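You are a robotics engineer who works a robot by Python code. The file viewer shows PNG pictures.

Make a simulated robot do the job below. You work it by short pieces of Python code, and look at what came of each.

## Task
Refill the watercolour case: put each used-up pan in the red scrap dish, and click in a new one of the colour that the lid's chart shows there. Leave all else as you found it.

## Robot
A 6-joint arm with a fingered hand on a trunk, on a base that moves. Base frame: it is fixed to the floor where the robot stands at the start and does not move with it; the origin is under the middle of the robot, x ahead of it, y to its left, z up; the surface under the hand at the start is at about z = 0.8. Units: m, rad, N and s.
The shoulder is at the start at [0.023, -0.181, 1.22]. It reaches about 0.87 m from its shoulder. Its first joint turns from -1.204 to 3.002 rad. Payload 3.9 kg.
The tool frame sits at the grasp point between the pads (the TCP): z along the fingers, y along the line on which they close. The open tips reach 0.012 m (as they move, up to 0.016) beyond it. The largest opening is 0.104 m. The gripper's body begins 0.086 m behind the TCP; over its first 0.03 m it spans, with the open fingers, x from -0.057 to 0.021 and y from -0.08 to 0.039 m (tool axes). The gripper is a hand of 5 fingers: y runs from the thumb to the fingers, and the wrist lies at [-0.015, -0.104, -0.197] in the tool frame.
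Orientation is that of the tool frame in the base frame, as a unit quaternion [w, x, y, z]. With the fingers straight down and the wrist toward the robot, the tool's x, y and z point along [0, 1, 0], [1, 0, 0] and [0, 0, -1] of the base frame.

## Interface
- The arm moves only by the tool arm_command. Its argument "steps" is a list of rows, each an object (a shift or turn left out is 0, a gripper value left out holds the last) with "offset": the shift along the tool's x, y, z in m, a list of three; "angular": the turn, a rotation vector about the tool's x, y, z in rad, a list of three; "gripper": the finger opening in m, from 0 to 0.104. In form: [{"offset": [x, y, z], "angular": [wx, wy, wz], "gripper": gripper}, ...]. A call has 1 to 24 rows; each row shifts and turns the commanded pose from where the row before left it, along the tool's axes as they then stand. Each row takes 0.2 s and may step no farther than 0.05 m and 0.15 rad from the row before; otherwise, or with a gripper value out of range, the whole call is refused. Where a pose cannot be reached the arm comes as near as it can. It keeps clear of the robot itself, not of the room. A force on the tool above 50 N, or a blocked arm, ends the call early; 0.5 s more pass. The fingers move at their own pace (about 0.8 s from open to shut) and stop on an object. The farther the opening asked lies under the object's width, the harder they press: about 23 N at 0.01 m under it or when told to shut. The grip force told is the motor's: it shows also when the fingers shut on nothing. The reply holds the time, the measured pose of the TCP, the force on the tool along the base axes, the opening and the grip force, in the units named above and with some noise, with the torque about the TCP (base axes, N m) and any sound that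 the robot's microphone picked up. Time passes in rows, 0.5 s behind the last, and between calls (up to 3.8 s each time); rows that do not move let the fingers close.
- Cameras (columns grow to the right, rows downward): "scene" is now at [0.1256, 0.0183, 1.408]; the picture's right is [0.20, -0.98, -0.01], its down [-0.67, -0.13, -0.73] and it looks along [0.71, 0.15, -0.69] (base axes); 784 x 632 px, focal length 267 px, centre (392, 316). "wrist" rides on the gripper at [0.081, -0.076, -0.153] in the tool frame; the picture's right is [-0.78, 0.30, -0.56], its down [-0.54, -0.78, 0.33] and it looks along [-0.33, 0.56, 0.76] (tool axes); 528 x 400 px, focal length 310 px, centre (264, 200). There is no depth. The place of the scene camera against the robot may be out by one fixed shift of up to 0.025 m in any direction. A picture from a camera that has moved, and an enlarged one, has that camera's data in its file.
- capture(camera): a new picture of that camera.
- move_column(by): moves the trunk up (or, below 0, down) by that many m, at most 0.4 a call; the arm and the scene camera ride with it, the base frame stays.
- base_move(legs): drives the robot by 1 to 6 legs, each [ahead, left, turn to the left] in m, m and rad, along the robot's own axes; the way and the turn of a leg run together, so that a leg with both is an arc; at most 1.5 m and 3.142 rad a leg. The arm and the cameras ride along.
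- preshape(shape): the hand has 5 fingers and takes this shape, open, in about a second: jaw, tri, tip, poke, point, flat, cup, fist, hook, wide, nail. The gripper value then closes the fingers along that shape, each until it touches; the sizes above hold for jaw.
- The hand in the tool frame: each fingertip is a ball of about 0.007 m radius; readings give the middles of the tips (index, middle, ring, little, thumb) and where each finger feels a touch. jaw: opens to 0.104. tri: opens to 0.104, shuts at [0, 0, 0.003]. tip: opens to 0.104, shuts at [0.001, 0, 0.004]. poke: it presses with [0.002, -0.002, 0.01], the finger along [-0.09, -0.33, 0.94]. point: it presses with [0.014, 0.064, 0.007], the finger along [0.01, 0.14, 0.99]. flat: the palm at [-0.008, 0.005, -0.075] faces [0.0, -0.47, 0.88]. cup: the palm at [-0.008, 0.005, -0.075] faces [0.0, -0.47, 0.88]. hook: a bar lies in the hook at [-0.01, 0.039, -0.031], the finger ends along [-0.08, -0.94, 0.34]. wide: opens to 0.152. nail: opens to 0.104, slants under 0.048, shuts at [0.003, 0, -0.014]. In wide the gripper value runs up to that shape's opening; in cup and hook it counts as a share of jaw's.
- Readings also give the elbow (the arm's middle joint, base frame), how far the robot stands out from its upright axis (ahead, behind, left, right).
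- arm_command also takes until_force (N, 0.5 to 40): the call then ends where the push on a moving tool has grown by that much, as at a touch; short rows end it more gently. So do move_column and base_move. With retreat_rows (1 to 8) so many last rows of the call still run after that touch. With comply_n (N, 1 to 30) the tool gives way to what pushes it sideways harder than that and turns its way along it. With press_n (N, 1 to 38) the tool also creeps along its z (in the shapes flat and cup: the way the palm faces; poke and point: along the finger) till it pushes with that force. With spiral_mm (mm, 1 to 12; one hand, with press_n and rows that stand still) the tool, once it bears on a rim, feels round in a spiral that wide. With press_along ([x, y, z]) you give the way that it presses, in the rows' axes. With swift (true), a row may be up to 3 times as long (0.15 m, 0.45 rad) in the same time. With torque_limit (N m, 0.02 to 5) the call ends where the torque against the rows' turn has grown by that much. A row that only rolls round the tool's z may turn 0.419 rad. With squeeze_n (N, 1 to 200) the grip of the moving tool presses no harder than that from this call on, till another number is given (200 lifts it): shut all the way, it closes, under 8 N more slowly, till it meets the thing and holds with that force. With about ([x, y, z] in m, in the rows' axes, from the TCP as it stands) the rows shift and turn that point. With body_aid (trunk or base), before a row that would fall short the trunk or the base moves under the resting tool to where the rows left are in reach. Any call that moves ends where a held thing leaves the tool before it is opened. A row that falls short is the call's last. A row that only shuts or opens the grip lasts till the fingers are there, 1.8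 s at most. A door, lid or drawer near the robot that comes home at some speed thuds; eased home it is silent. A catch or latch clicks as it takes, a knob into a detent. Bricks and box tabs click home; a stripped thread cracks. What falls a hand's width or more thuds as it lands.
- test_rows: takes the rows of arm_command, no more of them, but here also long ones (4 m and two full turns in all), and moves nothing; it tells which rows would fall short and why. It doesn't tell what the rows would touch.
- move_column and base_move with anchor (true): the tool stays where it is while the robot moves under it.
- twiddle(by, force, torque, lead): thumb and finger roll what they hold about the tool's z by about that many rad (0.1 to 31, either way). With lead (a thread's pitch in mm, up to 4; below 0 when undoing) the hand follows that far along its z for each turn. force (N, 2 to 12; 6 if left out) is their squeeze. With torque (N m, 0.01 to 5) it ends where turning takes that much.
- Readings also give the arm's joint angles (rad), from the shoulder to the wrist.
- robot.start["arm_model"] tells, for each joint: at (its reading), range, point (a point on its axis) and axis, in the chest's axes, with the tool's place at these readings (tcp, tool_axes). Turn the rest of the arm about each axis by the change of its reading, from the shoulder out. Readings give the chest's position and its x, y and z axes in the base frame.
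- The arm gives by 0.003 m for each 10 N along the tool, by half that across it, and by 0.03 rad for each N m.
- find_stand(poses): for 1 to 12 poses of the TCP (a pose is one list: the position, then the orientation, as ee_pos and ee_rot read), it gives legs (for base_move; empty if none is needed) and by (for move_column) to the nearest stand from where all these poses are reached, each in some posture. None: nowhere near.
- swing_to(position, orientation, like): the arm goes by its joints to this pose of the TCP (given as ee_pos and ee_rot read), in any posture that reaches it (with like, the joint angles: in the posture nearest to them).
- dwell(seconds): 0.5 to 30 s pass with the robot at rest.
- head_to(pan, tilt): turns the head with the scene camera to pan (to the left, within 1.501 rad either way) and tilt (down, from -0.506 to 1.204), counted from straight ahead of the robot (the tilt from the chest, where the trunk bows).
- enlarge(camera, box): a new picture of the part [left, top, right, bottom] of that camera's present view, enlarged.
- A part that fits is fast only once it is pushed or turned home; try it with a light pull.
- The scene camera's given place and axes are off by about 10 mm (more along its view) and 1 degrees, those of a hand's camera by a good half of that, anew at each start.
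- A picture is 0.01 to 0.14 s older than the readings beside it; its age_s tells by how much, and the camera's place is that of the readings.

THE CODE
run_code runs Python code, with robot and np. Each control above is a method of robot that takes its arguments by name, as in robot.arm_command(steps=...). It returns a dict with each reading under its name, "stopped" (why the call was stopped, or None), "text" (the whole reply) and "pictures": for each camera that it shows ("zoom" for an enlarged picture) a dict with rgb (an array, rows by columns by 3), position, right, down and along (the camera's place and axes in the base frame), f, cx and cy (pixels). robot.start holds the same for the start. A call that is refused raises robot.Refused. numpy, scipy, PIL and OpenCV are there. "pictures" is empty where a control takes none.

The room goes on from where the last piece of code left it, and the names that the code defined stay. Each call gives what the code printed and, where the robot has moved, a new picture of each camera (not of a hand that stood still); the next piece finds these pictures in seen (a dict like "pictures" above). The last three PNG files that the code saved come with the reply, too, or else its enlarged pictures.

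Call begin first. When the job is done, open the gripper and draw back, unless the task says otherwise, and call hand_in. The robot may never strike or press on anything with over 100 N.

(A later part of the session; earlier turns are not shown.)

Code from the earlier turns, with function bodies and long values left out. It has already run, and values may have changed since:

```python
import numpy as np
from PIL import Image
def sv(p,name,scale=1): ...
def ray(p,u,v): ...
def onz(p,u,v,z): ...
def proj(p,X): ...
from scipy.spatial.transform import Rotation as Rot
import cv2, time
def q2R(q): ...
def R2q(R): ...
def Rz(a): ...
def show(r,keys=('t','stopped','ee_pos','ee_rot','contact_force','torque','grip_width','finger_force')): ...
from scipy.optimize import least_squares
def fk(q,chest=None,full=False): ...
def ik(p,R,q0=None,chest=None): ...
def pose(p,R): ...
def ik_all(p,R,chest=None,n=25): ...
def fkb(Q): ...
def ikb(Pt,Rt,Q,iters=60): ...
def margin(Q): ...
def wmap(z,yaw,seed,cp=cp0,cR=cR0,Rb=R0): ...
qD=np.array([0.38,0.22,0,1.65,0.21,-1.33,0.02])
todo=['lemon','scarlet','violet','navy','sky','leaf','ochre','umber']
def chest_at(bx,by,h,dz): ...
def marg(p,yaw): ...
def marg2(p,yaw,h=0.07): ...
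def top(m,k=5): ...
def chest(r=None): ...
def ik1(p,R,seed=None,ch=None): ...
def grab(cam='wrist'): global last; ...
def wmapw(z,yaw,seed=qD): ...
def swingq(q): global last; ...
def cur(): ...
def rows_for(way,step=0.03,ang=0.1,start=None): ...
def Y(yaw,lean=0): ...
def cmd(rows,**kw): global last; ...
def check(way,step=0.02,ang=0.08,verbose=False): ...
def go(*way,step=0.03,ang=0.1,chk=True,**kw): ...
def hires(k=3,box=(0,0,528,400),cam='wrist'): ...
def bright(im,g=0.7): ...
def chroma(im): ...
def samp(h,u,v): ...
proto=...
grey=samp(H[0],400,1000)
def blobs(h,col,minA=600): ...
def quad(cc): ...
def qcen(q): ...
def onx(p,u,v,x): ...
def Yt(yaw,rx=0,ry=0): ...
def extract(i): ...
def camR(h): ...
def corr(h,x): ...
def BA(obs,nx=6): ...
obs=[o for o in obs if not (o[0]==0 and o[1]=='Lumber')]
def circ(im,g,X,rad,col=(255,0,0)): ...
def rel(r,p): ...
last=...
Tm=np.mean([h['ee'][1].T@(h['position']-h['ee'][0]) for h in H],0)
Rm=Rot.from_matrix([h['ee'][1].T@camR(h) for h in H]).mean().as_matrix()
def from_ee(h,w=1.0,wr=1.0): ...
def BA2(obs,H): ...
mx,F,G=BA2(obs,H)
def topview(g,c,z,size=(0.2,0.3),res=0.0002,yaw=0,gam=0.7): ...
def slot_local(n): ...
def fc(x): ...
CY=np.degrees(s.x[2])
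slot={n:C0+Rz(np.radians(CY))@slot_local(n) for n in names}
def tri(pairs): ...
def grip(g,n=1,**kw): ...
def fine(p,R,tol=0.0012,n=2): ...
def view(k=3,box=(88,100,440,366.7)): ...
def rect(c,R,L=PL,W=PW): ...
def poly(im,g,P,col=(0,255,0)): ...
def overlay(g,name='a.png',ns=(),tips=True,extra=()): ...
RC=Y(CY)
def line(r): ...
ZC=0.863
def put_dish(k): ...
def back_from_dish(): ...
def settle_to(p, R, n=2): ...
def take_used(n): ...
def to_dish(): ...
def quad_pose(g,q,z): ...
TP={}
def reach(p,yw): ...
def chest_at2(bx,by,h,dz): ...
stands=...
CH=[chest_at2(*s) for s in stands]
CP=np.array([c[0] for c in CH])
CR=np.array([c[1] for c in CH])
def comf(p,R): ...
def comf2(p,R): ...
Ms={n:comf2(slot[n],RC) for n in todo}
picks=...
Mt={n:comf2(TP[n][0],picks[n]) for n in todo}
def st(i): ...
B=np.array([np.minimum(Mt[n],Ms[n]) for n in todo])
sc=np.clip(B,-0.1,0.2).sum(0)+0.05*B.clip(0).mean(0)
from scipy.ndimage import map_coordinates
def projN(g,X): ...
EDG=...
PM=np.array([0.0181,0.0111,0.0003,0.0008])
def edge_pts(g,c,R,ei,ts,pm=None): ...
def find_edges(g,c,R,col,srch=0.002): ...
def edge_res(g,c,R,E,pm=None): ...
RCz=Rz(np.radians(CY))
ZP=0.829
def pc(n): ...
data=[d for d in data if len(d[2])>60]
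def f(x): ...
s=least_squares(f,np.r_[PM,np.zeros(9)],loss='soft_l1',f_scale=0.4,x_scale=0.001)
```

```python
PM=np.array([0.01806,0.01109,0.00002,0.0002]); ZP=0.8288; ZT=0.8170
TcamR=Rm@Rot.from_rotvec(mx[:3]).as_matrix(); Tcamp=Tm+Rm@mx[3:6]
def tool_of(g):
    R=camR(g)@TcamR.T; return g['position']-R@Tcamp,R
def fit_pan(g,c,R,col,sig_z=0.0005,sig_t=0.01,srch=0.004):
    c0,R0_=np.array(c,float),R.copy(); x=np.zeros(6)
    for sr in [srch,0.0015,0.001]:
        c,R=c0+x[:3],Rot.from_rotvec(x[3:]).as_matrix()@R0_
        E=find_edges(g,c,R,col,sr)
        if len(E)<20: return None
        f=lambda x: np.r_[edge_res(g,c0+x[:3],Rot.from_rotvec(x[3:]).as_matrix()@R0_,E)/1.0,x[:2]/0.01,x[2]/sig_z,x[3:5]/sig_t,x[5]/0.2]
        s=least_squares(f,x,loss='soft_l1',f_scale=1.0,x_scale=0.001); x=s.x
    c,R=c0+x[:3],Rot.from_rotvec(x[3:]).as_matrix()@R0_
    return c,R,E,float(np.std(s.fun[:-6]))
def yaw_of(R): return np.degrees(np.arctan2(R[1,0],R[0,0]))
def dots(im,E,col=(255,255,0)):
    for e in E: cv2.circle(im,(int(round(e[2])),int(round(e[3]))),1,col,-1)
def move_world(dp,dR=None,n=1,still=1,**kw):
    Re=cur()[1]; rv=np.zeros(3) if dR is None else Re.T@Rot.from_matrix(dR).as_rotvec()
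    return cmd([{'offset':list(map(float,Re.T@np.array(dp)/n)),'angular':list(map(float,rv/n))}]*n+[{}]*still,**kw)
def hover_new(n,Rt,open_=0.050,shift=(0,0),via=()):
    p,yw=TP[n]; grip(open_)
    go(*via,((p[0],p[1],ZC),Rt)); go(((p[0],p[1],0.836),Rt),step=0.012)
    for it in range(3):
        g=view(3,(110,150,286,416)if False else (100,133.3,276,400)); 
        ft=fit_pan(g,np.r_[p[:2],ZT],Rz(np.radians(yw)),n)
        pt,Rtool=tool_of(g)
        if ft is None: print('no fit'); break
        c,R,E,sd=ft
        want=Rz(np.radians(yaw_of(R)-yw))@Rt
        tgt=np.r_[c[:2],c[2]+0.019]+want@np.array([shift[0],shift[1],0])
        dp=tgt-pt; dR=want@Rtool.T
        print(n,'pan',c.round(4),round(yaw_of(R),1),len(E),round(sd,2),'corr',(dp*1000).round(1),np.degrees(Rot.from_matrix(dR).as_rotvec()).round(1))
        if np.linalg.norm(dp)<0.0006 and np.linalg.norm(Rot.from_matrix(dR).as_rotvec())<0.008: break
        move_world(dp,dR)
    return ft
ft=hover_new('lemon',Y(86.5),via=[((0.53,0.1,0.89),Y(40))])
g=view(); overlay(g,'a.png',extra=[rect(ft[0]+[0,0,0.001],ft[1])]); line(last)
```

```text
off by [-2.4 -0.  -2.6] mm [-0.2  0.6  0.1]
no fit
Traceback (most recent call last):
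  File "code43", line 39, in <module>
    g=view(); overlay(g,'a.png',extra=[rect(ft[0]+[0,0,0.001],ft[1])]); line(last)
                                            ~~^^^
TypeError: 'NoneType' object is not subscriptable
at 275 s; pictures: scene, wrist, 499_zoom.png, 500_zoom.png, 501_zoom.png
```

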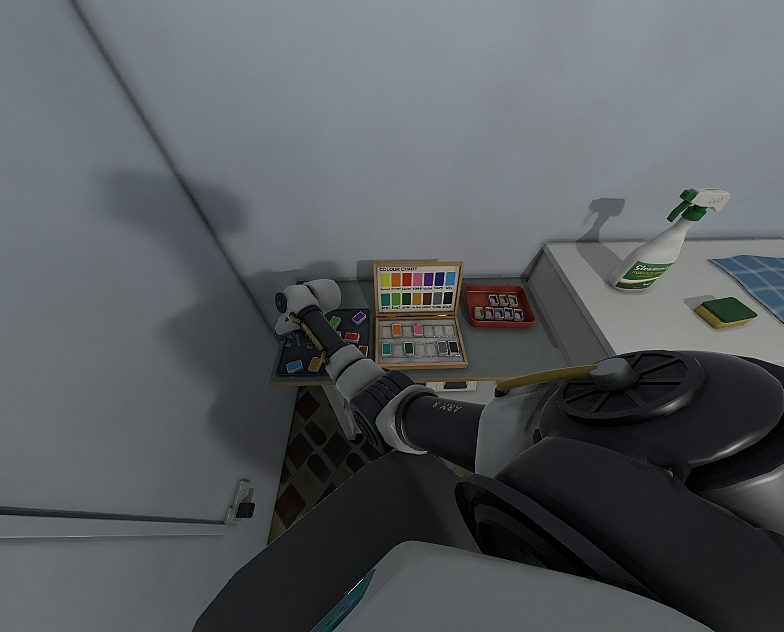

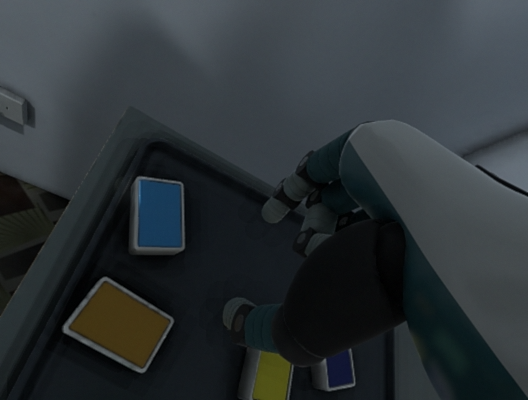

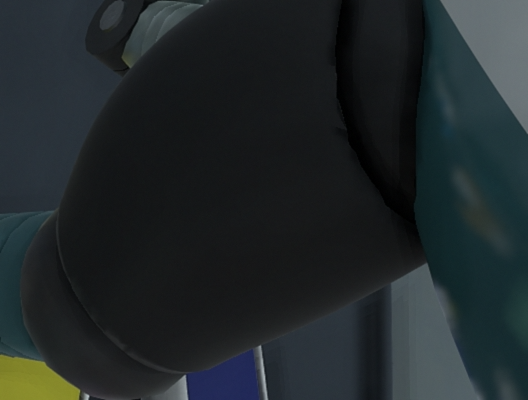

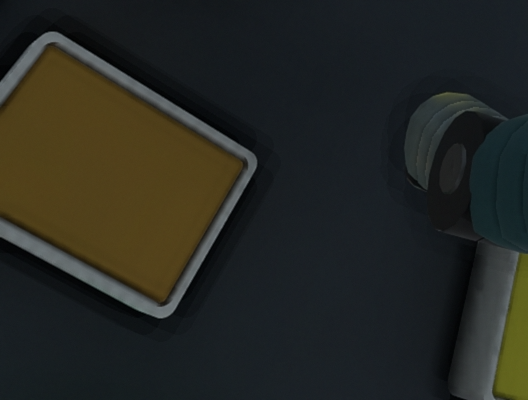

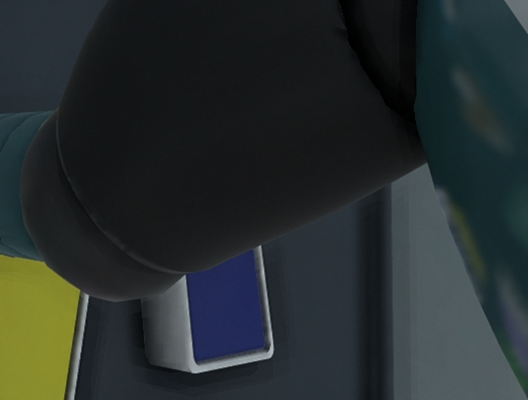

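```python
print(last['text'])
g=view(2,(0,0,528,400)); overlay(g,'a.png',extra=[rect(TP[n][0],Rz(np.radians(TP[n][1]))) for n in ['lemon','sky','ochre','navy']])
r=robot.enlarge(camera='scene',box=[265,270,395,390]); sv(r['pictures']['zoom'],'b.png')
```

```text
t: 274.5
ee_pos: [0.5067, 0.3337, 0.8362]
ee_rot: [0.003, 0.031, 1.0, -0.002]
contact_force: [0.1, -0.2, -0.1]
torque: [0.02, 0.0, -0.01]
grip_width: 0.0491
finger_force: 0.1
shape: tip
fingertips: [[0.0005, 0.0322, 0.0039], [-0.008, -0.0038, -0.0473], [-0.0251, -0.0068, -0.0555], [-0.036, -0.0087, -0.0618], [-0.0003, -0.0334, 0.0024]]
joint angles: [0.52, -0.096, 0.0, 1.14, 0.377, -1.204, -0.845]
elbow: [0.2506, 0.065, 1.0643]
joints allow a turn about the tool's z of: [0.349, -0.698]
trunk travel left (down, up): [-0.439, 0.018]
robot x, y, heading: [0.0003, 0.0509, 0.691]
stands out: [0.632, 0.314, 0.285, 0.284]
chest position: [-0.0194, 0.0306, 1.3359]
chest axes: [[0.7678, 0.6407, -0.0027], [-0.6407, 0.7678, 0.0017], [0.0032, 0.0004, 1.0]]
head pan, tilt: [-0.651, 0.901]
at 275 s; pictures: a.png, b.png
```

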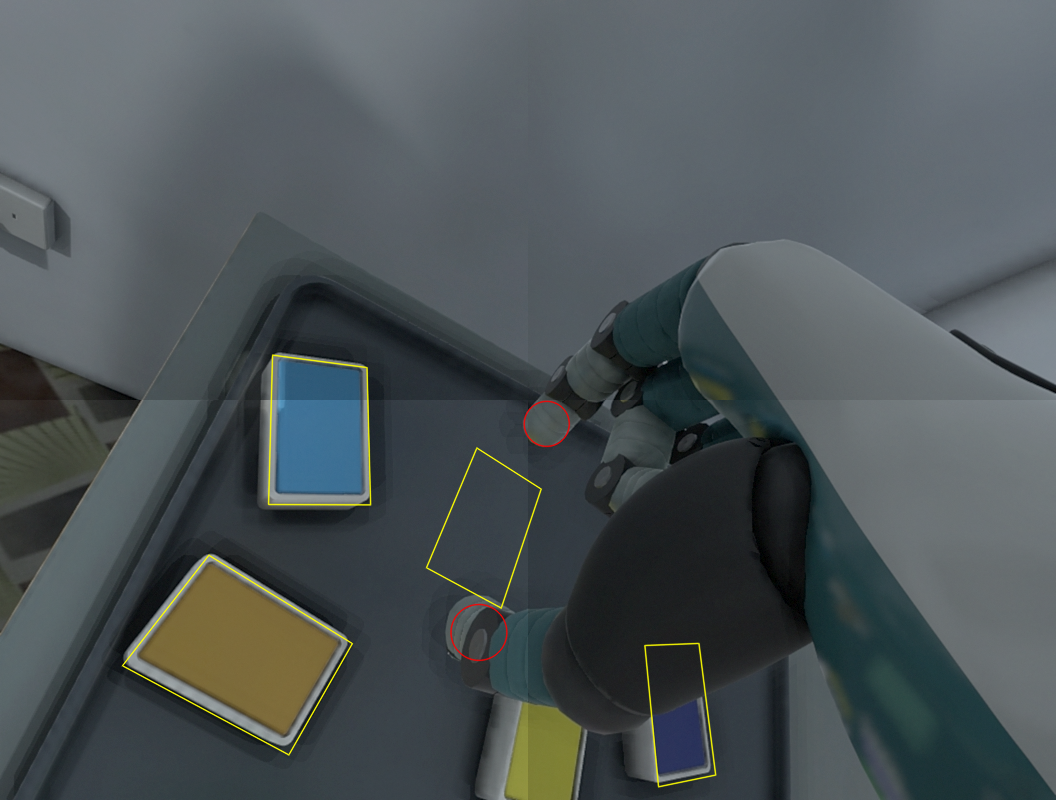

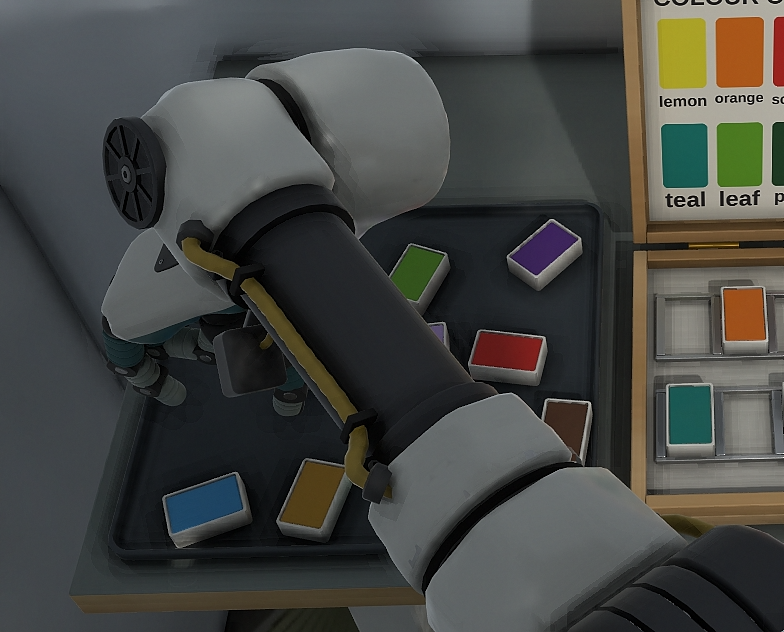

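```python
go(((0.506,0.333,0.88),Y(86.5)),step=0.015); go(((0.52,0.22,0.93),Y(50)))
g=view(3,(0,0,352,400)); overlay(g,'a.png',extra=[rect(TP[n][0],Rz(np.radians(TP[n][1]))) for n in TP],tips=False)
Image.fromarray(topview(g,(0.54,0.25),0.818,size=(0.26,0.28),res=0.00025)).save('b.png')
def survey(g,cols):
    out={}
    for col in cols:
        for cc in blobs(g,col):
            q=quad(cc)
            if q is None: continue
            c,yw,L,W=quad_pose(g,q,ZT)
            if abs(L-0.036)<0.003 and abs(W-0.022)<0.003 and c[1]>0.125: out[col]=(np.r_[c[:2],0.8182],yw); print(col,c.round(4),round(yw,1),'was',TP[col][0].round(4),round(TP[col][1],1))
    return out
sv_=survey(g,list(TP))
```

```text
leaf [0.607  0.2536 0.817 ] -16.9 was [0.6071 0.253  0.8182] -16.7
lemon [0.5451 0.2871 0.817 ] -86.7 was [0.5062 0.3332 0.8182] 86.5
lilac [0.5506 0.2379 0.817 ] 10.8 was [0.5508 0.2374 0.8182] 10.9
mint [0.4809 0.233  0.817 ] 6.9 was [0.4811 0.2326 0.8182] 7.0
navy [0.5924 0.3066 0.817 ] -69.7 was [0.5928 0.3063 0.8182] -69.9
ochre [0.4583 0.2807 0.817 ] -9.2 was [0.4585 0.2801 0.8182] -9.3
sky [0.4504 0.3366 0.817 ] -64.7 was [0.4505 0.3357 0.8182] -64.8
at 277 s; pictures: scene, wrist, a.png, b.png
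```

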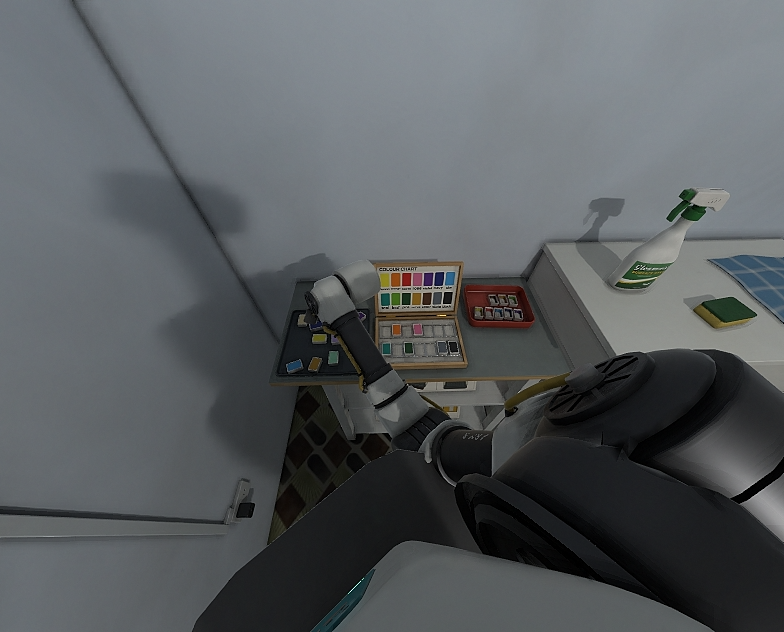

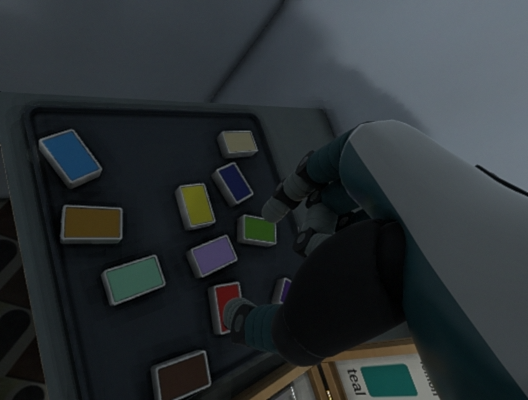

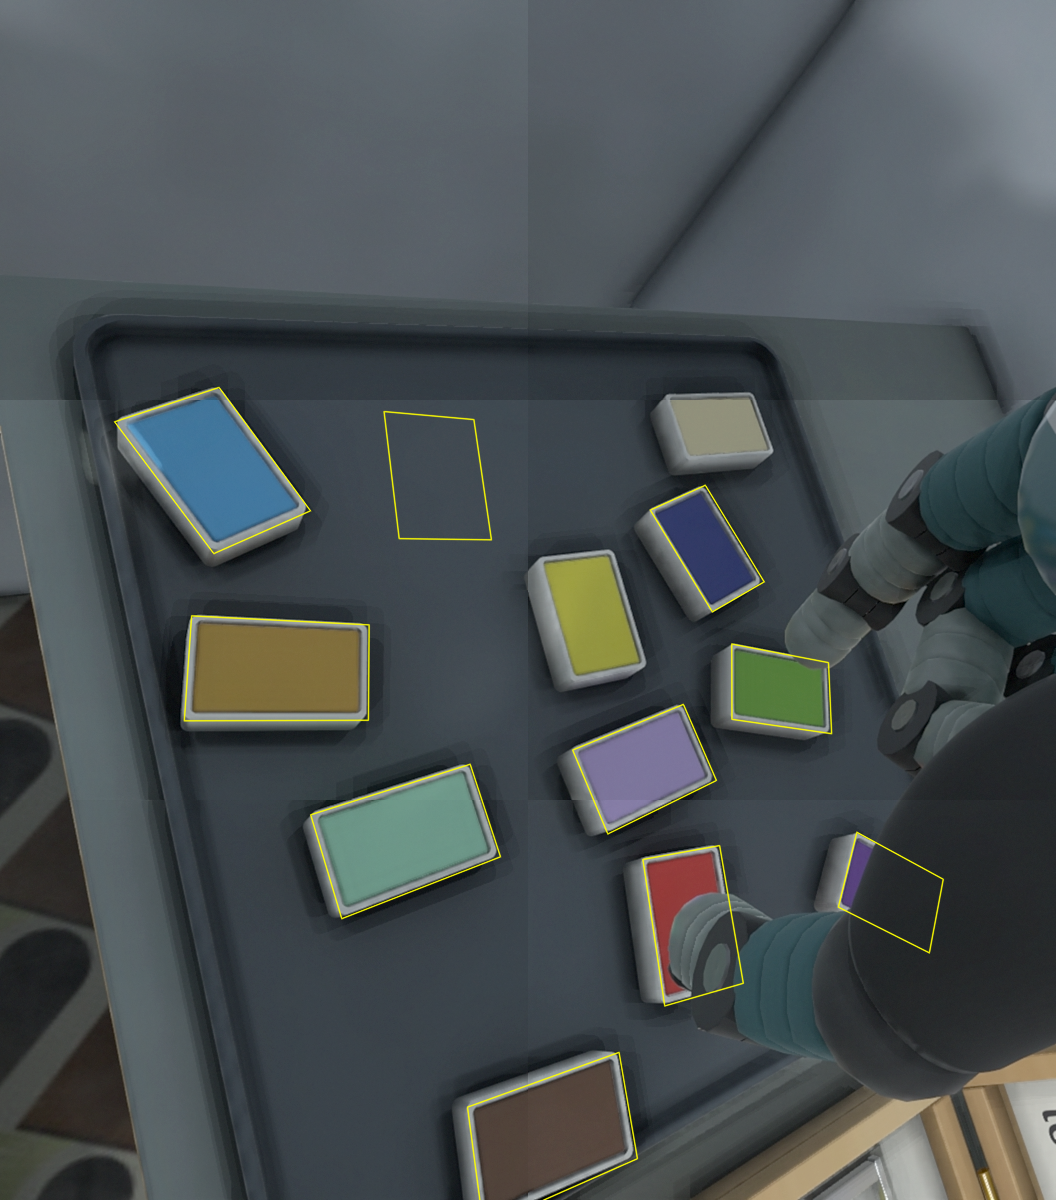

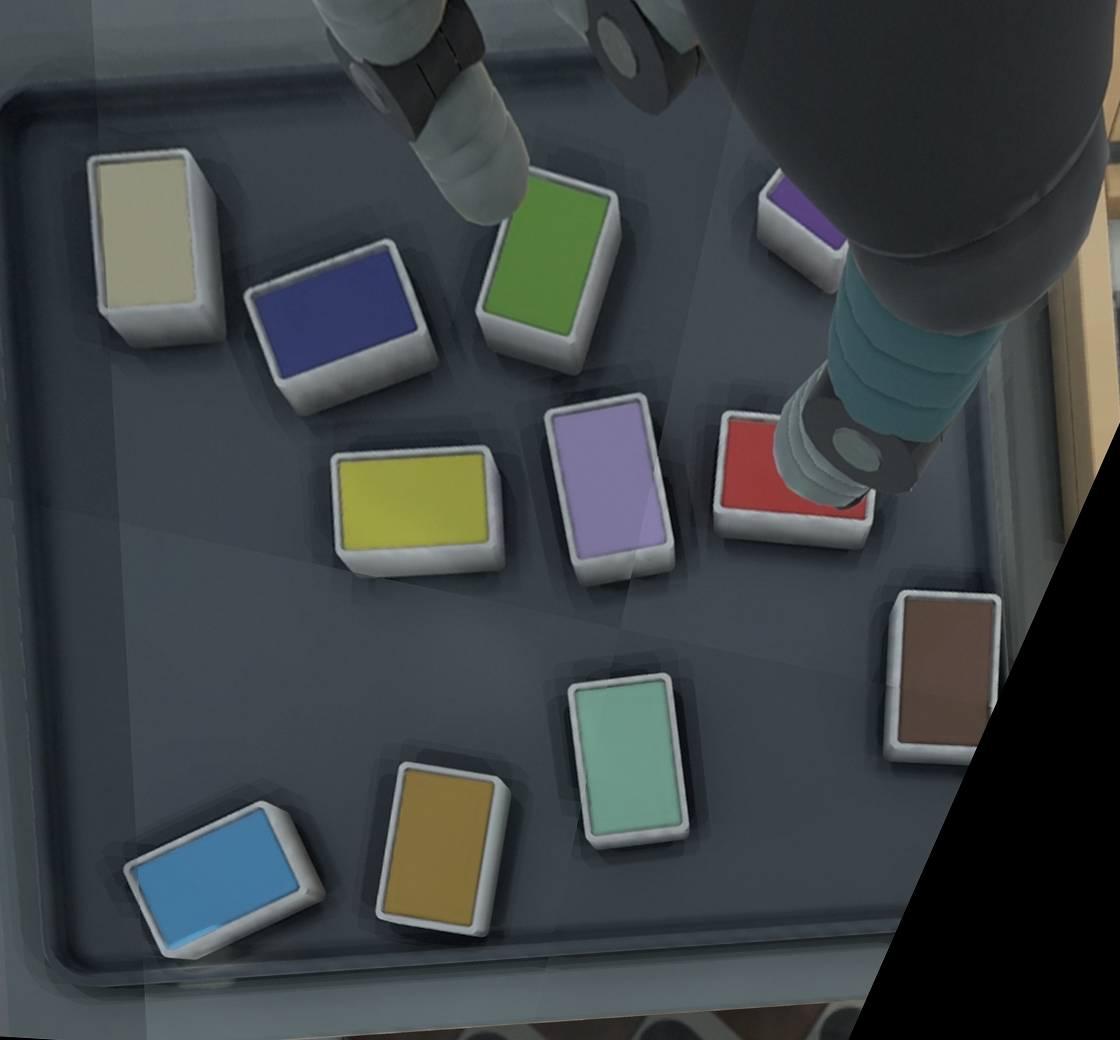

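```python
TP['lemon']=(sv_['lemon'][0],93.3)
def hover_new(n,Rt,open_=0.050,shift=(0,0),via=()):
    p,yw=TP[n]; grip(open_)
    go(*via,((p[0],p[1],ZC),Rt)); go((np.array([p[0],p[1],0.836])+Rt@np.array([shift[0],shift[1],0])*[1,1,0],Rt),step=0.012)
    for it in range(4):
        g=view(3,(170,133.3,346,400))
        ft=fit_pan(g,np.r_[p[:2],ZT],Rz(np.radians(yw)),n)
        pt,Rtool=tool_of(g)
        if ft is None: print('no fit'); break
        c,R,E,sd=ft
        want=Rz(np.radians((yaw_of(R)-yw+90)%180-90))@Rt
        tgt=np.r_[c[:2],c[2]+0.019]+want@np.array([shift[0],shift[1],0])*[1,1,0]
        dp=tgt-pt; dR=want@Rtool.T
        print(n,'pan',c.round(4),round(yaw_of(R),1),len(E),round(sd,2),'corr',(dp*1000).round(1),np.degrees(Rot.from_matrix(dR).as_rotvec()).round(1))
        if it==3 or (np.linalg.norm(dp)<0.0007 and np.linalg.norm(Rot.from_matrix(dR).as_rotvec())<0.008): break
        move_world(dp,dR)
    im=bright(g['rgb']).copy()
    if ft is not None: dots(im,ft[2]); poly(im,g,rect(ft[0]+[0,0,0.001],ft[1]))
    Image.fromarray(im).save('a.png')
    return ft
ft=hover_new('lemon',Y(93.3),0.046,(0,0.0028)); print(last['fingertips'])
```

```text
lemon pan [0.545  0.2871 0.8171] 93.4 80 0.55 corr [ 0.6 -0.5  0.3] [ 0.2 -0.3  0.3]
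lemon pan [0.5445 0.2874 0.8165] 93.4 81 0.57 corr [ 0.  -0.4  0.5] [ 0.2  0.1 -0.2]
[[0.0002, 0.0292, 0.0041], [-0.0092, -0.0038, -0.0472], [-0.025, -0.007, -0.0551], [-0.0359, -0.0075, -0.0616], [0.0001, -0.0303, 0.0031]]
at 282 s; pictures: scene, wrist, a.png
```

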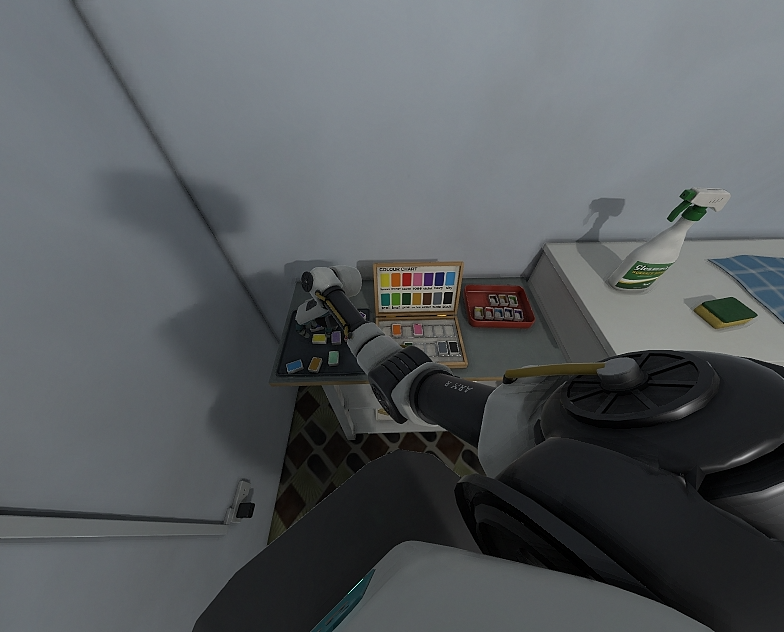

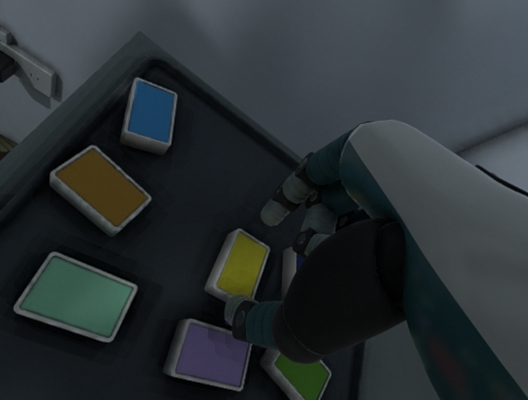

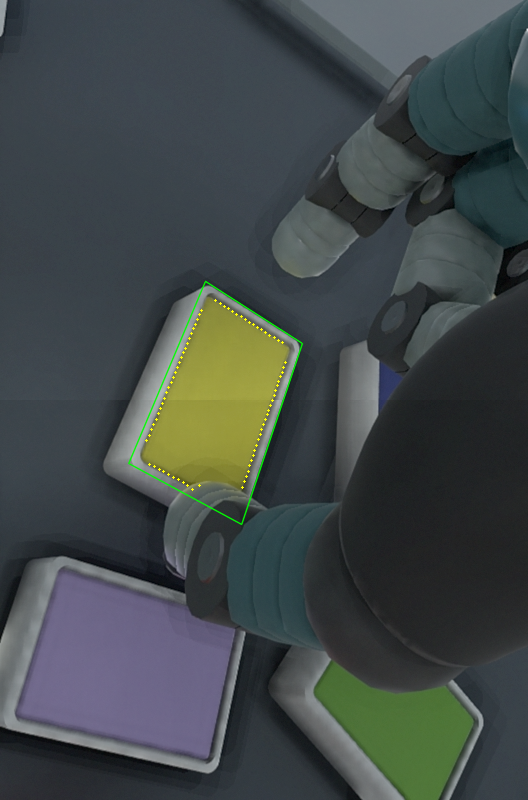

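```python
RH=np.array([[0,1,0],[1,0,0],[0,0,-1.]]).T   # pan axes in the tool frame: long along y, up along -z
def held(n,g=None,Rh=None,ch=None,save='b.png'):
    g=g or view(6,(220,200,308,333.3)); pt,Rt=tool_of(g)
    c=pt+Rt@(np.array([0,0,0.0012]) if ch is None else ch); R=Rt@(RH if Rh is None else Rh)
    ft=fit_pan(g,c,R,n,sig_z=0.002,sig_t=0.1,srch=0.003)
    im=bright(g['rgb']).copy()
    if ft is not None:
        c,R,E,sd=ft; dots(im,E); poly(im,g,rect(c+R[:,2]*0.001,R)); poly(im,g,rect(c-R[:,2]*0.013,R),(255,0,0))
        chh=Rt.T@(c-pt); Rhh=Rt.T@R
        print('held',n,(chh*1000).round(2),'rot about tool',np.degrees(Rot.from_matrix(Rhh@RH.T).as_rotvec()).round(1),[int((E[:,0]==k).sum()) for k in range(4)],round(sd,2))
    if save: Image.fromarray(im).save(save)
    return (chh,Rhh) if ft is not None else None
def pinch(width=0.028,lo=0.031,hi=0.040,down=0.0175,sq=12):
    r=move_world([0,0,-down],n=5,still=0,until_force=2.5); line(r)
    if r['stopped']: return False
    r=cmd([{'gripper':width},{},{}],squeeze_n=sq); line(r)
    if not lo<r['grip_width']<hi: return False
    move_world([0,0,0.016],n=3,still=0); r=move_world([0,0,0.029],n=2); line(r)
    return lo<r['grip_width']<hi
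ok=pinch(); print(ok)
if ok: hp=held('lemon')
```

```text
283.4 [0.5446, 0.29, 0.819] F [0.5, 0.1, -0.1] w 0.046 0.1 []
284.7 [0.5449, 0.2899, 0.8192] F [0.19, -0.01, 0.18] w 0.0344 11.3 ['touch: [[0.0002, 0.0206, 0.0043], -, -, -, [0.0001, -0.0207, 0.0031]]']
286.5 [0.5449, 0.2886, 0.863] F [-0.4, 0.4, 0.4] w 0.0345 11.9 ['touch: [[-0.0003, 0.0199, 0.0045], -, -, -, [0.0007, -0.0197, 0.0026]]']
True
held lemon [0.08 0.08 2.53] rot about tool [ 0.1  0.2 -0.3] [17, 14, 27, 27] 0.97
at 287 s; pictures: scene, wrist, b.png
```

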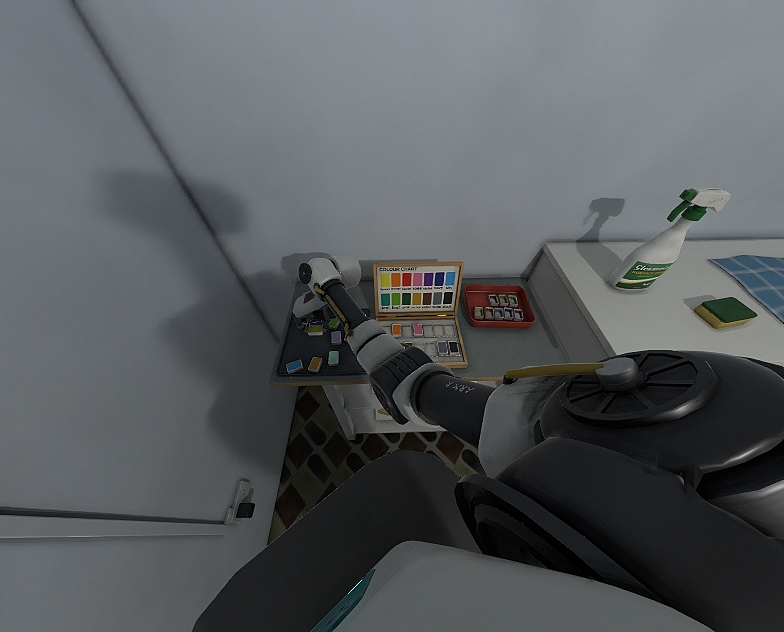

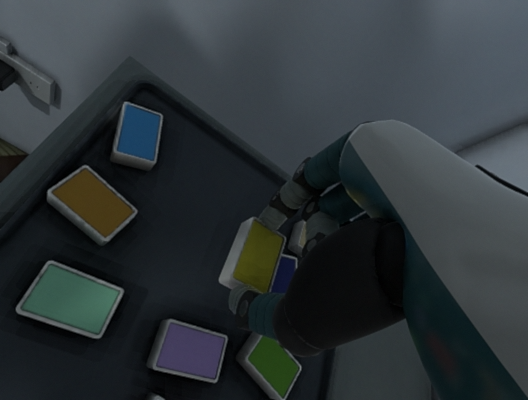

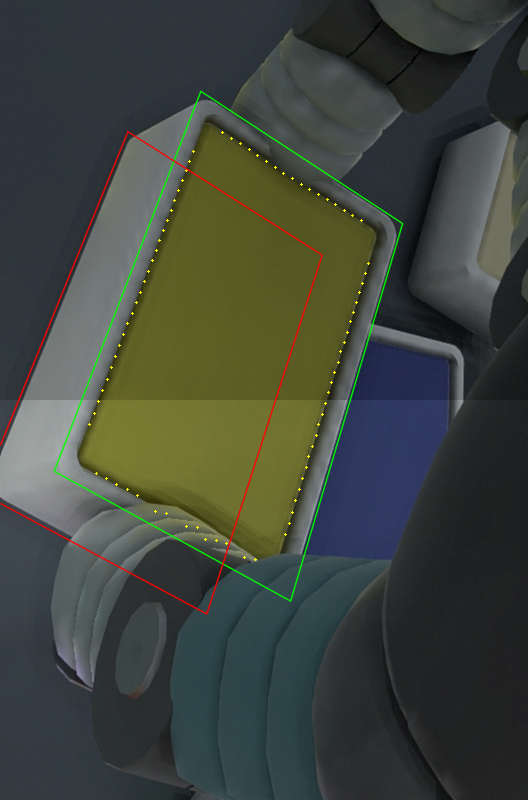

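```python
seated=['orange','rose','teal','pine']
def pnp(g):
    x=np.zeros(6)
    for sr in [0.003,0.0012]:
        gg=corr(g,x); Es={n:find_edges(gg,pc(n),RCz,n,sr) for n in seated}
        Es={n:E for n,E in Es.items() if len(E)>=15}
        if not Es: print('no references'); return g,{}
        f=lambda x: np.r_[np.concatenate([edge_res(corr(g,x),pc(n),RCz,E) for n,E in Es.items()])/1.0,x[:3]/0.002,x[3:]/0.0008]
        s=least_squares(f,x,loss='soft_l1',f_scale=0.7,x_scale=0.001); x=s.x
    print('  pnp',{n:len(E) for n,E in Es.items()},(x*1000).round(1),round(float(np.median(np.abs(s.fun[:-6]))),2))
    return corr(g,x),Es
def align(n,hp,dz,its=3,tol=0.00035):
    for it in range(its+1):
        g,Es=pnp(view(3,(0,100,352,366.6)))
        pt,Rt=tool_of(g); chh,Rhh=hp
        c=pt+Rt@chh; R=Rt@Rhh
        Rw=RCz if R[:,0]@RCz[:,0]>0 else RCz@Rz(np.pi)
        dR=Rw@R.T; want=pc(n)+[0,0,dz]
        dp=want-(pt+dR@Rt@chh); err=want-c; ang=np.degrees(Rot.from_matrix(dR).as_rotvec())
        print('  align',n,'err (case axes)',(RCz.T@err*1000).round(2),ang.round(2))
        if it==its or (np.linalg.norm(err[:2])<tol and abs(err[2])<0.001 and np.abs(ang).max()<0.5): break
        move_world(dp,dR,n=max(1,int(np.ceil(np.linalg.norm(dp)/0.005))),still=2)
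    im=bright(g['rgb']).copy()
    for E in Es.values(): dots(im,E)
    poly(im,g,rect(c+R[:,2]*0.001,R)); poly(im,g,rect(c-R[:,2]*0.013,R),(255,0,0)); poly(im,g,rect(np.r_[slot[n][:2],0.819],RCz),(0,255,255))
    Image.fromarray(im).save('a.png')
    return err
def carry(n,via=()):
    s=slot[n]; go(*via,((s[0],s[1],ZC),RC)); go(((s[0],s[1],0.850),RC),step=0.01); line(last)
carry('lemon',via=[((0.545,0.16,ZC),Y(45))])
hp=held('lemon'); align('lemon',hp,0.017,its=1); align('lemon',hp,0.008)
```

```text
off by [-2.7 -1.2 -0.9] mm [ 0.3 -0.2  0.2]
291.1 [0.5717, 0.0868, 0.8491] F [0.2, 0.2, -0.5] w 0.0344 12.1 ['touch: [[-0.0001, 0.0196, 0.0046], -, -, -, [0.0, -0.0202, 0.0033]]']
held lemon [-0.28  0.52  3.2 ] rot about tool [ 0.8 -0.1 -0. ] [17, 15, 27, 27] 1.26
  pnp {'teal': 34} [ 0.1 -0.2  0.2 -0.4 -0.3 -0.2] 0.06
  align lemon err (case axes) [ 1.64  1.15 -0.56] [-0.29 -0.53 -0.17]
  pnp {'orange': 31, 'teal': 26} [  5.3 -18.4 -27.8   0.3  -0.1   0.4] 0.57
  align lemon err (case axes) [-0.87 -1.99  0.67] [ 0.06 -0.88 -1.31]
  pnp {'orange': 31, 'teal': 26} [  5.3 -18.5 -28.    0.3  -0.1   0.4] 0.61
  align lemon err (case axes) [-0.87 -1.99 -8.32] [ 0.06 -0.89 -1.32]
  pnp {'orange': 37, 'teal': 26} [ 0.7 -1.2 -1.8  0.   0.3 -0.5] 0.14
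  align lemon err (case axes) [ 0.22  1.76 -0.37] [0.06 0.57 1.54]
  pnp {'orange': 32, 'teal': 26} [ 1.2 -0.6 -1.6  0.1 -0.1 -0.4] 0.12
  align lemon err (case axes) [-0.32  0.02 -0.4 ] [-0.01  0.47  0.05]
at 294 s; pictures: scene, wrist, b.png, a.png
```

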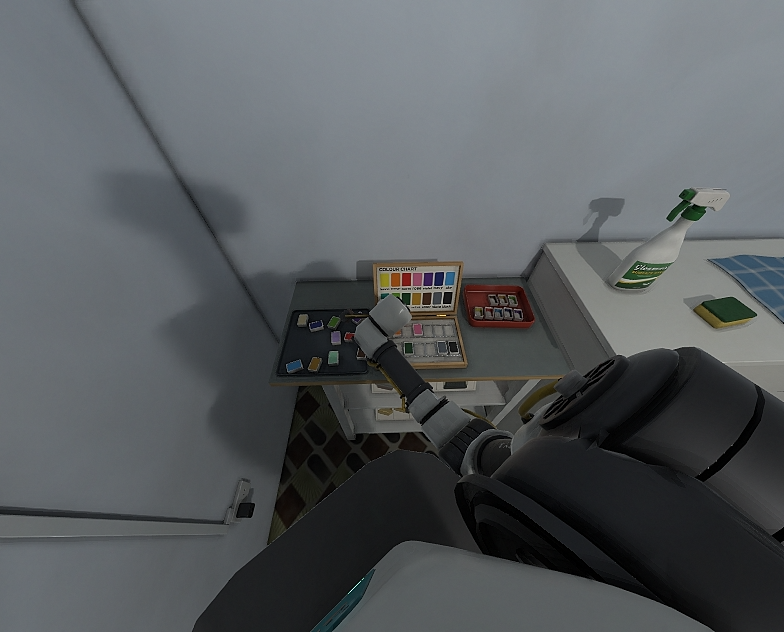

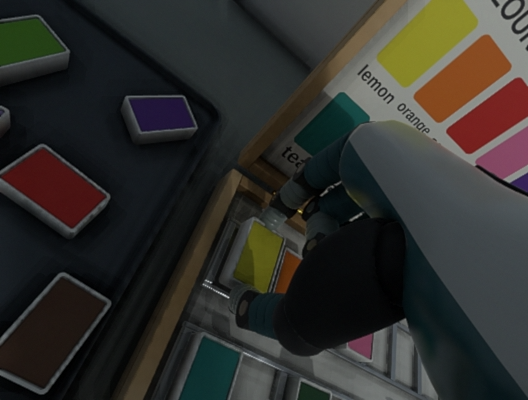

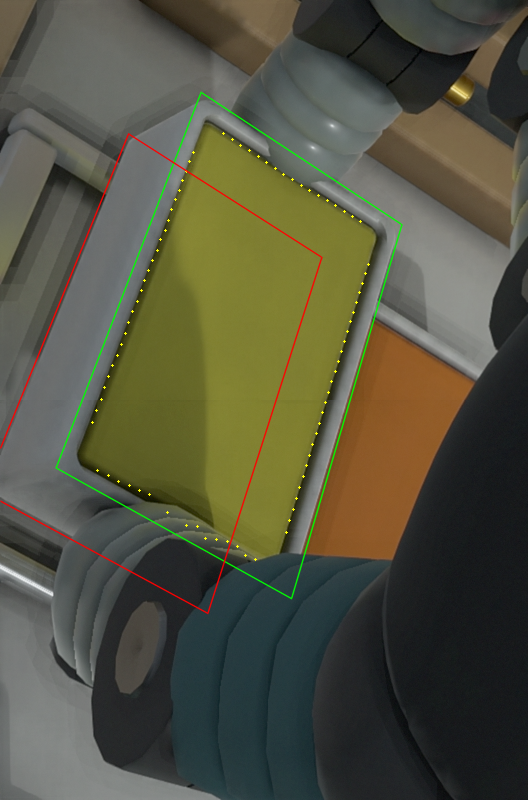

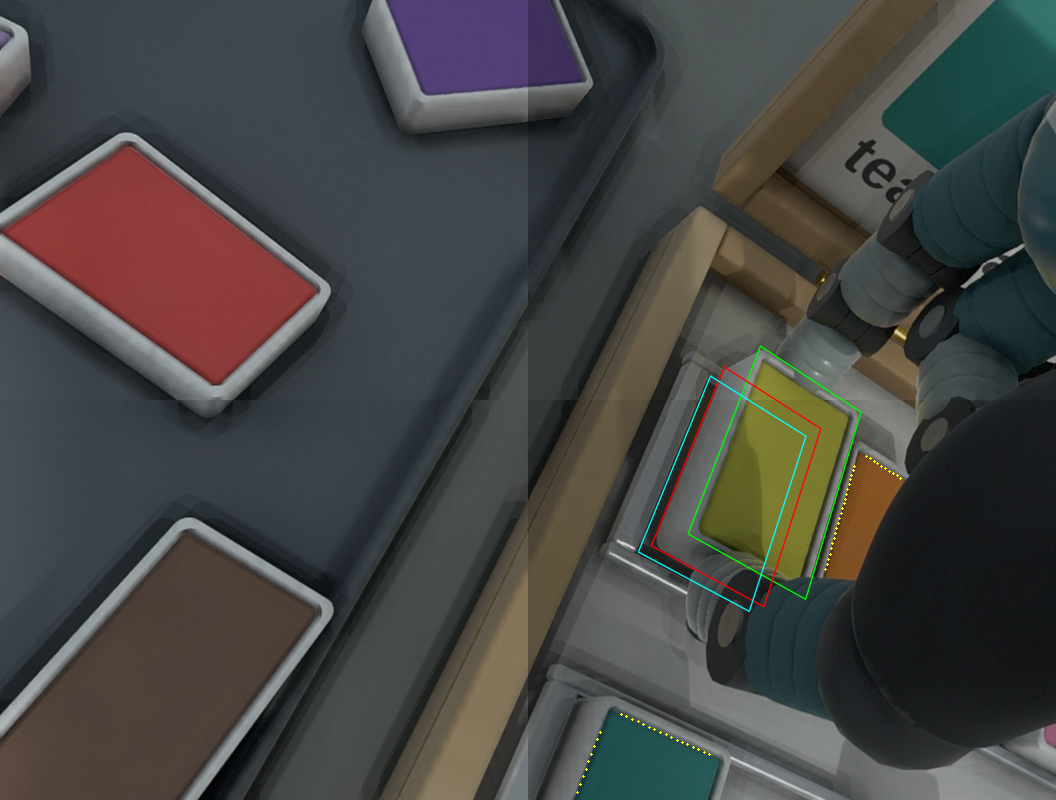

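```python
from matplotlib.path import Path as MPath
HANDP=np.array([(262,217),(275,192),(308,143),(345,120),(400,112),(540,185),(540,410),(425,410),(398,334),(310,364),(273,348),(232,332),(226,300),(232,284),(246,281),(262,288),(281,289),(286,266),(296,246),(295,226),(284,226)],float)
def to_base_px(g,P):
    k=g['f']/310.4; return (np.asarray(P)-[g['cx'],g['cy']])/k+[263.5,199.5]
def unmasked(g,E,extra=None):
    if not len(E): return E
    m=~MPath(HANDP).contains_points(to_base_px(g,E[:,2:]))
    if extra is not None:
        m&=np.array([cv2.pointPolygonTest(extra,(float(u),float(v)),True)<-5 for u,v in E[:,2:]])
    return E[m]
def rob(r,s): return np.sign(r)*s*np.sqrt(np.log1p((r/s)**2))
def fit_pan(g,c,R,col,sig_z=0.0005,sig_t=0.01,srch=0.004,mask=False):
    c0,R0_=np.array(c,float),R.copy(); x=np.zeros(6); k=g['f']/931
    for sr,sc in [(srch,8),(0.0015,1.5),(0.001,0.7)]:
        c,R=c0+x[:3],Rot.from_rotvec(x[3:]).as_matrix()@R0_
        E=find_edges(g,c,R,col,sr)
        if mask: E=unmasked(g,E)
        if len(E)<20: return None
        er=lambda x: edge_res(g,c0+x[:3],Rot.from_rotvec(x[3:]).as_matrix()@R0_,E)
        f=lambda x: np.r_[rob(er(x)/k,sc),x[:2]/0.01,x[2]/sig_z,x[3:5]/sig_t,x[5]/0.2]
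        s=least_squares(f,x,x_scale=0.001); x=s.x
    c,R=c0+x[:3],Rot.from_rotvec(x[3:]).as_matrix()@R0_
    return c,R,E,float(np.median(np.abs(er(x))))
def held(n,g=None,Rh=None,ch=None,save='b.png'):
    g=g or view(6,(220,200,308,333.3)); pt,Rt=tool_of(g)
    c=pt+Rt@(np.array([0,0,0.0018]) if ch is None else ch); R=Rt@(RH if Rh is None else Rh)
    ft=fit_pan(g,c,R,n,sig_z=0.0007,sig_t=0.05,srch=0.003,mask=True)
    im=bright(g['rgb']).copy()
    if ft is not None:
        c,R,E,sd=ft; dots(im,E); poly(im,g,rect(c+R[:,2]*0.001,R)); poly(im,g,rect(c-R[:,2]*0.013,R),(255,0,0))
        chh=Rt.T@(c-pt); Rhh=Rt.T@R
        print('held',n,(chh*1000).round(2),'rot about tool',np.degrees(Rot.from_matrix(Rhh@(RH if Rh is None else Rh).T).as_rotvec()).round(1),[int((E[:,0]==k).sum()) for k in range(4)],round(sd,2))
    if save: Image.fromarray(im).save(save)
    return (chh,Rhh) if ft is not None else None
def pnp(g,hp=None):
    x=np.zeros(6); extra=None
    if hp is not None:
        pt,Rt=tool_of(g); c=pt+Rt@hp[0]; R=Rt@hp[1]
        extra=cv2.convexHull(projN(g,rect(c+R[:,2]*0.001,R)+rect(c-R[:,2]*0.013,R)).astype(np.float32))
    for sr,sc in [(0.003,5),(0.0012,0.8)]:
        gg=corr(g,x); Es={n:unmasked(g,find_edges(gg,pc(n),RCz,n,sr),extra) for n in seated}
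        Es={n:E for n,E in Es.items() if len(E)>=10}
        if not Es: print('no references'); return g,{}
        er=lambda x: np.concatenate([edge_res(corr(g,x),pc(n),RCz,E) for n,E in Es.items()])
        f=lambda x: np.r_[rob(er(x),sc),x[:3]/0.002,x[3:]/0.0008]
        s=least_squares(f,x,x_scale=0.001); x=s.x
    print('  pnp',{n:len(E) for n,E in Es.items()},(x*1000).round(1),round(float(np.median(np.abs(er(x)))),2))
    return corr(g,x),Es
def align(n,hp,dz,its=3,tol=0.00035):
    for it in range(its+1):
        g,Es=pnp(view(3,(0,133.3,352,400) if n!='lemon' else (88,133.3,440,400)),hp)
        pt,Rt=tool_of(g); chh,Rhh=hp
        c=pt+Rt@chh; R=Rt@Rhh
        Rw=RCz if R[:,0]@RCz[:,0]>0 else RCz@Rz(np.pi)
        dR=Rw@R.T; want=pc(n)+[0,0,dz]
        dp=want-(pt+dR@Rt@chh); err=want-c; ang=np.degrees(Rot.from_matrix(dR).as_rotvec())
        print('  align',n,'err (case axes)',(RCz.T@err*1000).round(2),ang.round(2))
        if it==its or (np.linalg.norm(err[:2])<tol and abs(err[2])<0.001 and np.abs(ang).max()<0.6): break
        move_world(dp,dR,n=max(1,int(np.ceil(np.linalg.norm(dp)/0.005))),still=2)
    im=bright(g['rgb']).copy()
    for E in Es.values(): dots(im,E)
    poly(im,g,rect(c+R[:,2]*0.001,R)); poly(im,g,rect(c-R[:,2]*0.013,R),(255,0,0)); poly(im,g,rect(np.r_[slot[n][:2],0.819],RCz),(0,255,255))
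    Image.fromarray(im).save('a.png')
    return err
hp=held('lemon'); align('lemon',hp,0.008)
```

```text
Traceback (most recent call last):
  File "code49", line 2, in <module>
    from matplotlib.path import Path as MPath
ModuleNotFoundError: No module named 'matplotlib'
at 294 s; pictures: none, as the robot has not moved
```

```python
HANDP=np.array([(262,217),(275,192),(308,143),(345,120),(400,112),(540,185),(540,410),(425,410),(398,334),(310,364),(273,348),(232,332),(226,300),(232,284),(246,281),(262,288),(281,289),(286,266),(296,246),(295,226),(284,226)],np.float32)
def to_base_px(g,P):
    k=g['f']/310.4; return (np.asarray(P)-[g['cx'],g['cy']])/k+[263.5,199.5]
def unmasked(g,E,extra=None):
    if not len(E): return E
    m=np.array([cv2.pointPolygonTest(HANDP,(float(u),float(v)),False)<0 for u,v in to_base_px(g,E[:,2:])])
    if extra is not None:
        m&=np.array([cv2.pointPolygonTest(extra,(float(u),float(v)),True)<-5 for u,v in E[:,2:]])
    return E[m]
def rob(r,s): return np.sign(r)*s*np.sqrt(np.log1p((r/s)**2))
def fit_pan(g,c,R,col,sig_z=0.0005,sig_t=0.01,srch=0.004,mask=False):
    c0,R0_=np.array(c,float),R.copy(); x=np.zeros(6); k=g['f']/931
    for sr,sc in [(srch,8),(0.0015,1.5),(0.001,0.7)]:
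        c,R=c0+x[:3],Rot.from_rotvec(x[3:]).as_matrix()@R0_
        E=find_edges(g,c,R,col,sr)
        if mask: E=unmasked(g,E)
        if len(E)<20: return None
        er=lambda x: edge_res(g,c0+x[:3],Rot.from_rotvec(x[3:]).as_matrix()@R0_,E)
        f=lambda x: np.r_[rob(er(x)/k,sc),x[:2]/0.01,x[2]/sig_z,x[3:5]/sig_t,x[5]/0.2]
        s=least_squares(f,x,x_scale=0.001); x=s.x
    c,R=c0+x[:3],Rot.from_rotvec(x[3:]).as_matrix()@R0_
    return c,R,E,float(np.median(np.abs(er(x))))
def held(n,g=None,Rh=None,ch=None,save='b.png'):
    g=g or view(6,(220,200,308,333.3)); pt,Rt=tool_of(g)
    c=pt+Rt@(np.array([0,0,0.0018]) if ch is None else ch); R=Rt@(RH if Rh is None else Rh)
    ft=fit_pan(g,c,R,n,sig_z=0.0005,sig_t=0.05,srch=0.003,mask=True)
    im=bright(g['rgb']).copy()
    if ft is not None:
        c,R,E,sd=ft; dots(im,E); poly(im,g,rect(c+R[:,2]*0.001,R)); poly(im,g,rect(c-R[:,2]*0.013,R),(255,0,0))
        chh=Rt.T@(c-pt); Rhh=Rt.T@R
        print('held',n,(chh*1000).round(2),'rot about tool',np.degrees(Rot.from_matrix(Rhh@(RH if Rh is None else Rh).T).as_rotvec()).round(1),[int((E[:,0]==k).sum()) for k in range(4)],round(sd,2))
    if save: Image.fromarray(im).save(save)
    return (chh,Rhh) if ft is not None else None
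def pnp(g,hp=None):
    x=np.zeros(6); extra=None
    if hp is not None:
        pt,Rt=tool_of(g); c=pt+Rt@hp[0]; R=Rt@hp[1]
        extra=cv2.convexHull(projN(g,rect(c+R[:,2]*0.001,R)+rect(c-R[:,2]*0.013,R)).astype(np.float32))
    for sr,sc in [(0.003,5),(0.0012,0.8)]:
        gg=corr(g,x); Es={n:unmasked(g,find_edges(gg,pc(n),RCz,n,sr),extra) for n in seated}
        Es={n:E for n,E in Es.items() if len(E)>=10}
        if not Es: print('no references'); return g,{}
        er=lambda x: np.concatenate([edge_res(corr(g,x),pc(n),RCz,E) for n,E in Es.items()])
        f=lambda x: np.r_[rob(er(x),sc),x[:3]/0.002,x[3:]/0.0008]
        s=least_squares(f,x,x_scale=0.001); x=s.x
    print('  pnp',{n:len(E) for n,E in Es.items()},(x*1000).round(1),round(float(np.median(np.abs(er(x)))),2))
    return corr(g,x),Es
def align(n,hp,dz,its=3,tol=0.00035):
    for it in range(its+1):
        g,Es=pnp(view(3,(0,133.3,352,400) if n!='lemon' else (88,133.3,440,400)),hp)
        pt,Rt=tool_of(g); chh,Rhh=hp
        c=pt+Rt@chh; R=Rt@Rhh
        Rw=RCz if R[:,0]@RCz[:,0]>0 else RCz@Rz(np.pi)
        dR=Rw@R.T; want=pc(n)+[0,0,dz]
        dp=want-(pt+dR@Rt@chh); err=want-c; ang=np.degrees(Rot.from_matrix(dR).as_rotvec())
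        print('  align',n,'err (case axes)',(RCz.T@err*1000).round(2),ang.round(2))
        if it==its or (np.linalg.norm(err[:2])<tol and abs(err[2])<0.001 and np.abs(ang).max()<0.6): break
        move_world(dp,dR,n=max(1,int(np.ceil(np.linalg.norm(dp)/0.005))),still=2)
    im=bright(g['rgb']).copy()
    for E in Es.values(): dots(im,E)
    poly(im,g,rect(c+R[:,2]*0.001,R)); poly(im,g,rect(c-R[:,2]*0.013,R),(255,0,0)); poly(im,g,rect(np.r_[slot[n][:2],0.819],RCz),(0,255,255))
    Image.fromarray(im).save('a.png')
    return err
hp=held('lemon'); align('lemon',hp,0.008)
```

```text
held lemon [0.21 0.03 2.22] rot about tool [1.3 0.5 0.2] [17, 5, 27, 26] 0.38
  pnp {'orange': 24, 'rose': 20, 'teal': 53, 'pine': 22} [ 1.3 -0.1 -1.1  0.  -0.  -0.3] 0.13
  align lemon err (case axes) [ 0.18 -0.42 -1.28] [-0.53 -0.12  0.3 ]
  pnp {'orange': 24, 'rose': 22, 'teal': 53, 'pine': 21} [ 0.7 -0.2 -0.5 -0.3 -0.3 -0.4] 0.14
  align lemon err (case axes) [ 0.18 -0.72 -0.64] [-0.08 -0.11 -0.19]
  pnp {'orange': 24, 'rose': 24, 'teal': 52, 'pine': 20} [ 1.1 -0.2 -1.9  0.  -0.5 -0.6] 0.12
  align lemon err (case axes) [-0.59 -0.22  0.06] [-0.1  -0.09 -0.19]
  pnp {'orange': 24, 'rose': 20, 'teal': 52, 'pine': 21} [ 0.9 -0.5 -1.4 -0.2 -0.4 -0.4] 0.13
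  align lemon err (case axes) [-0.27  0.12  0.36] [ 0.37 -0.17  0.34]
at 296 s; pictures: scene, wrist, b.png, a.png
```

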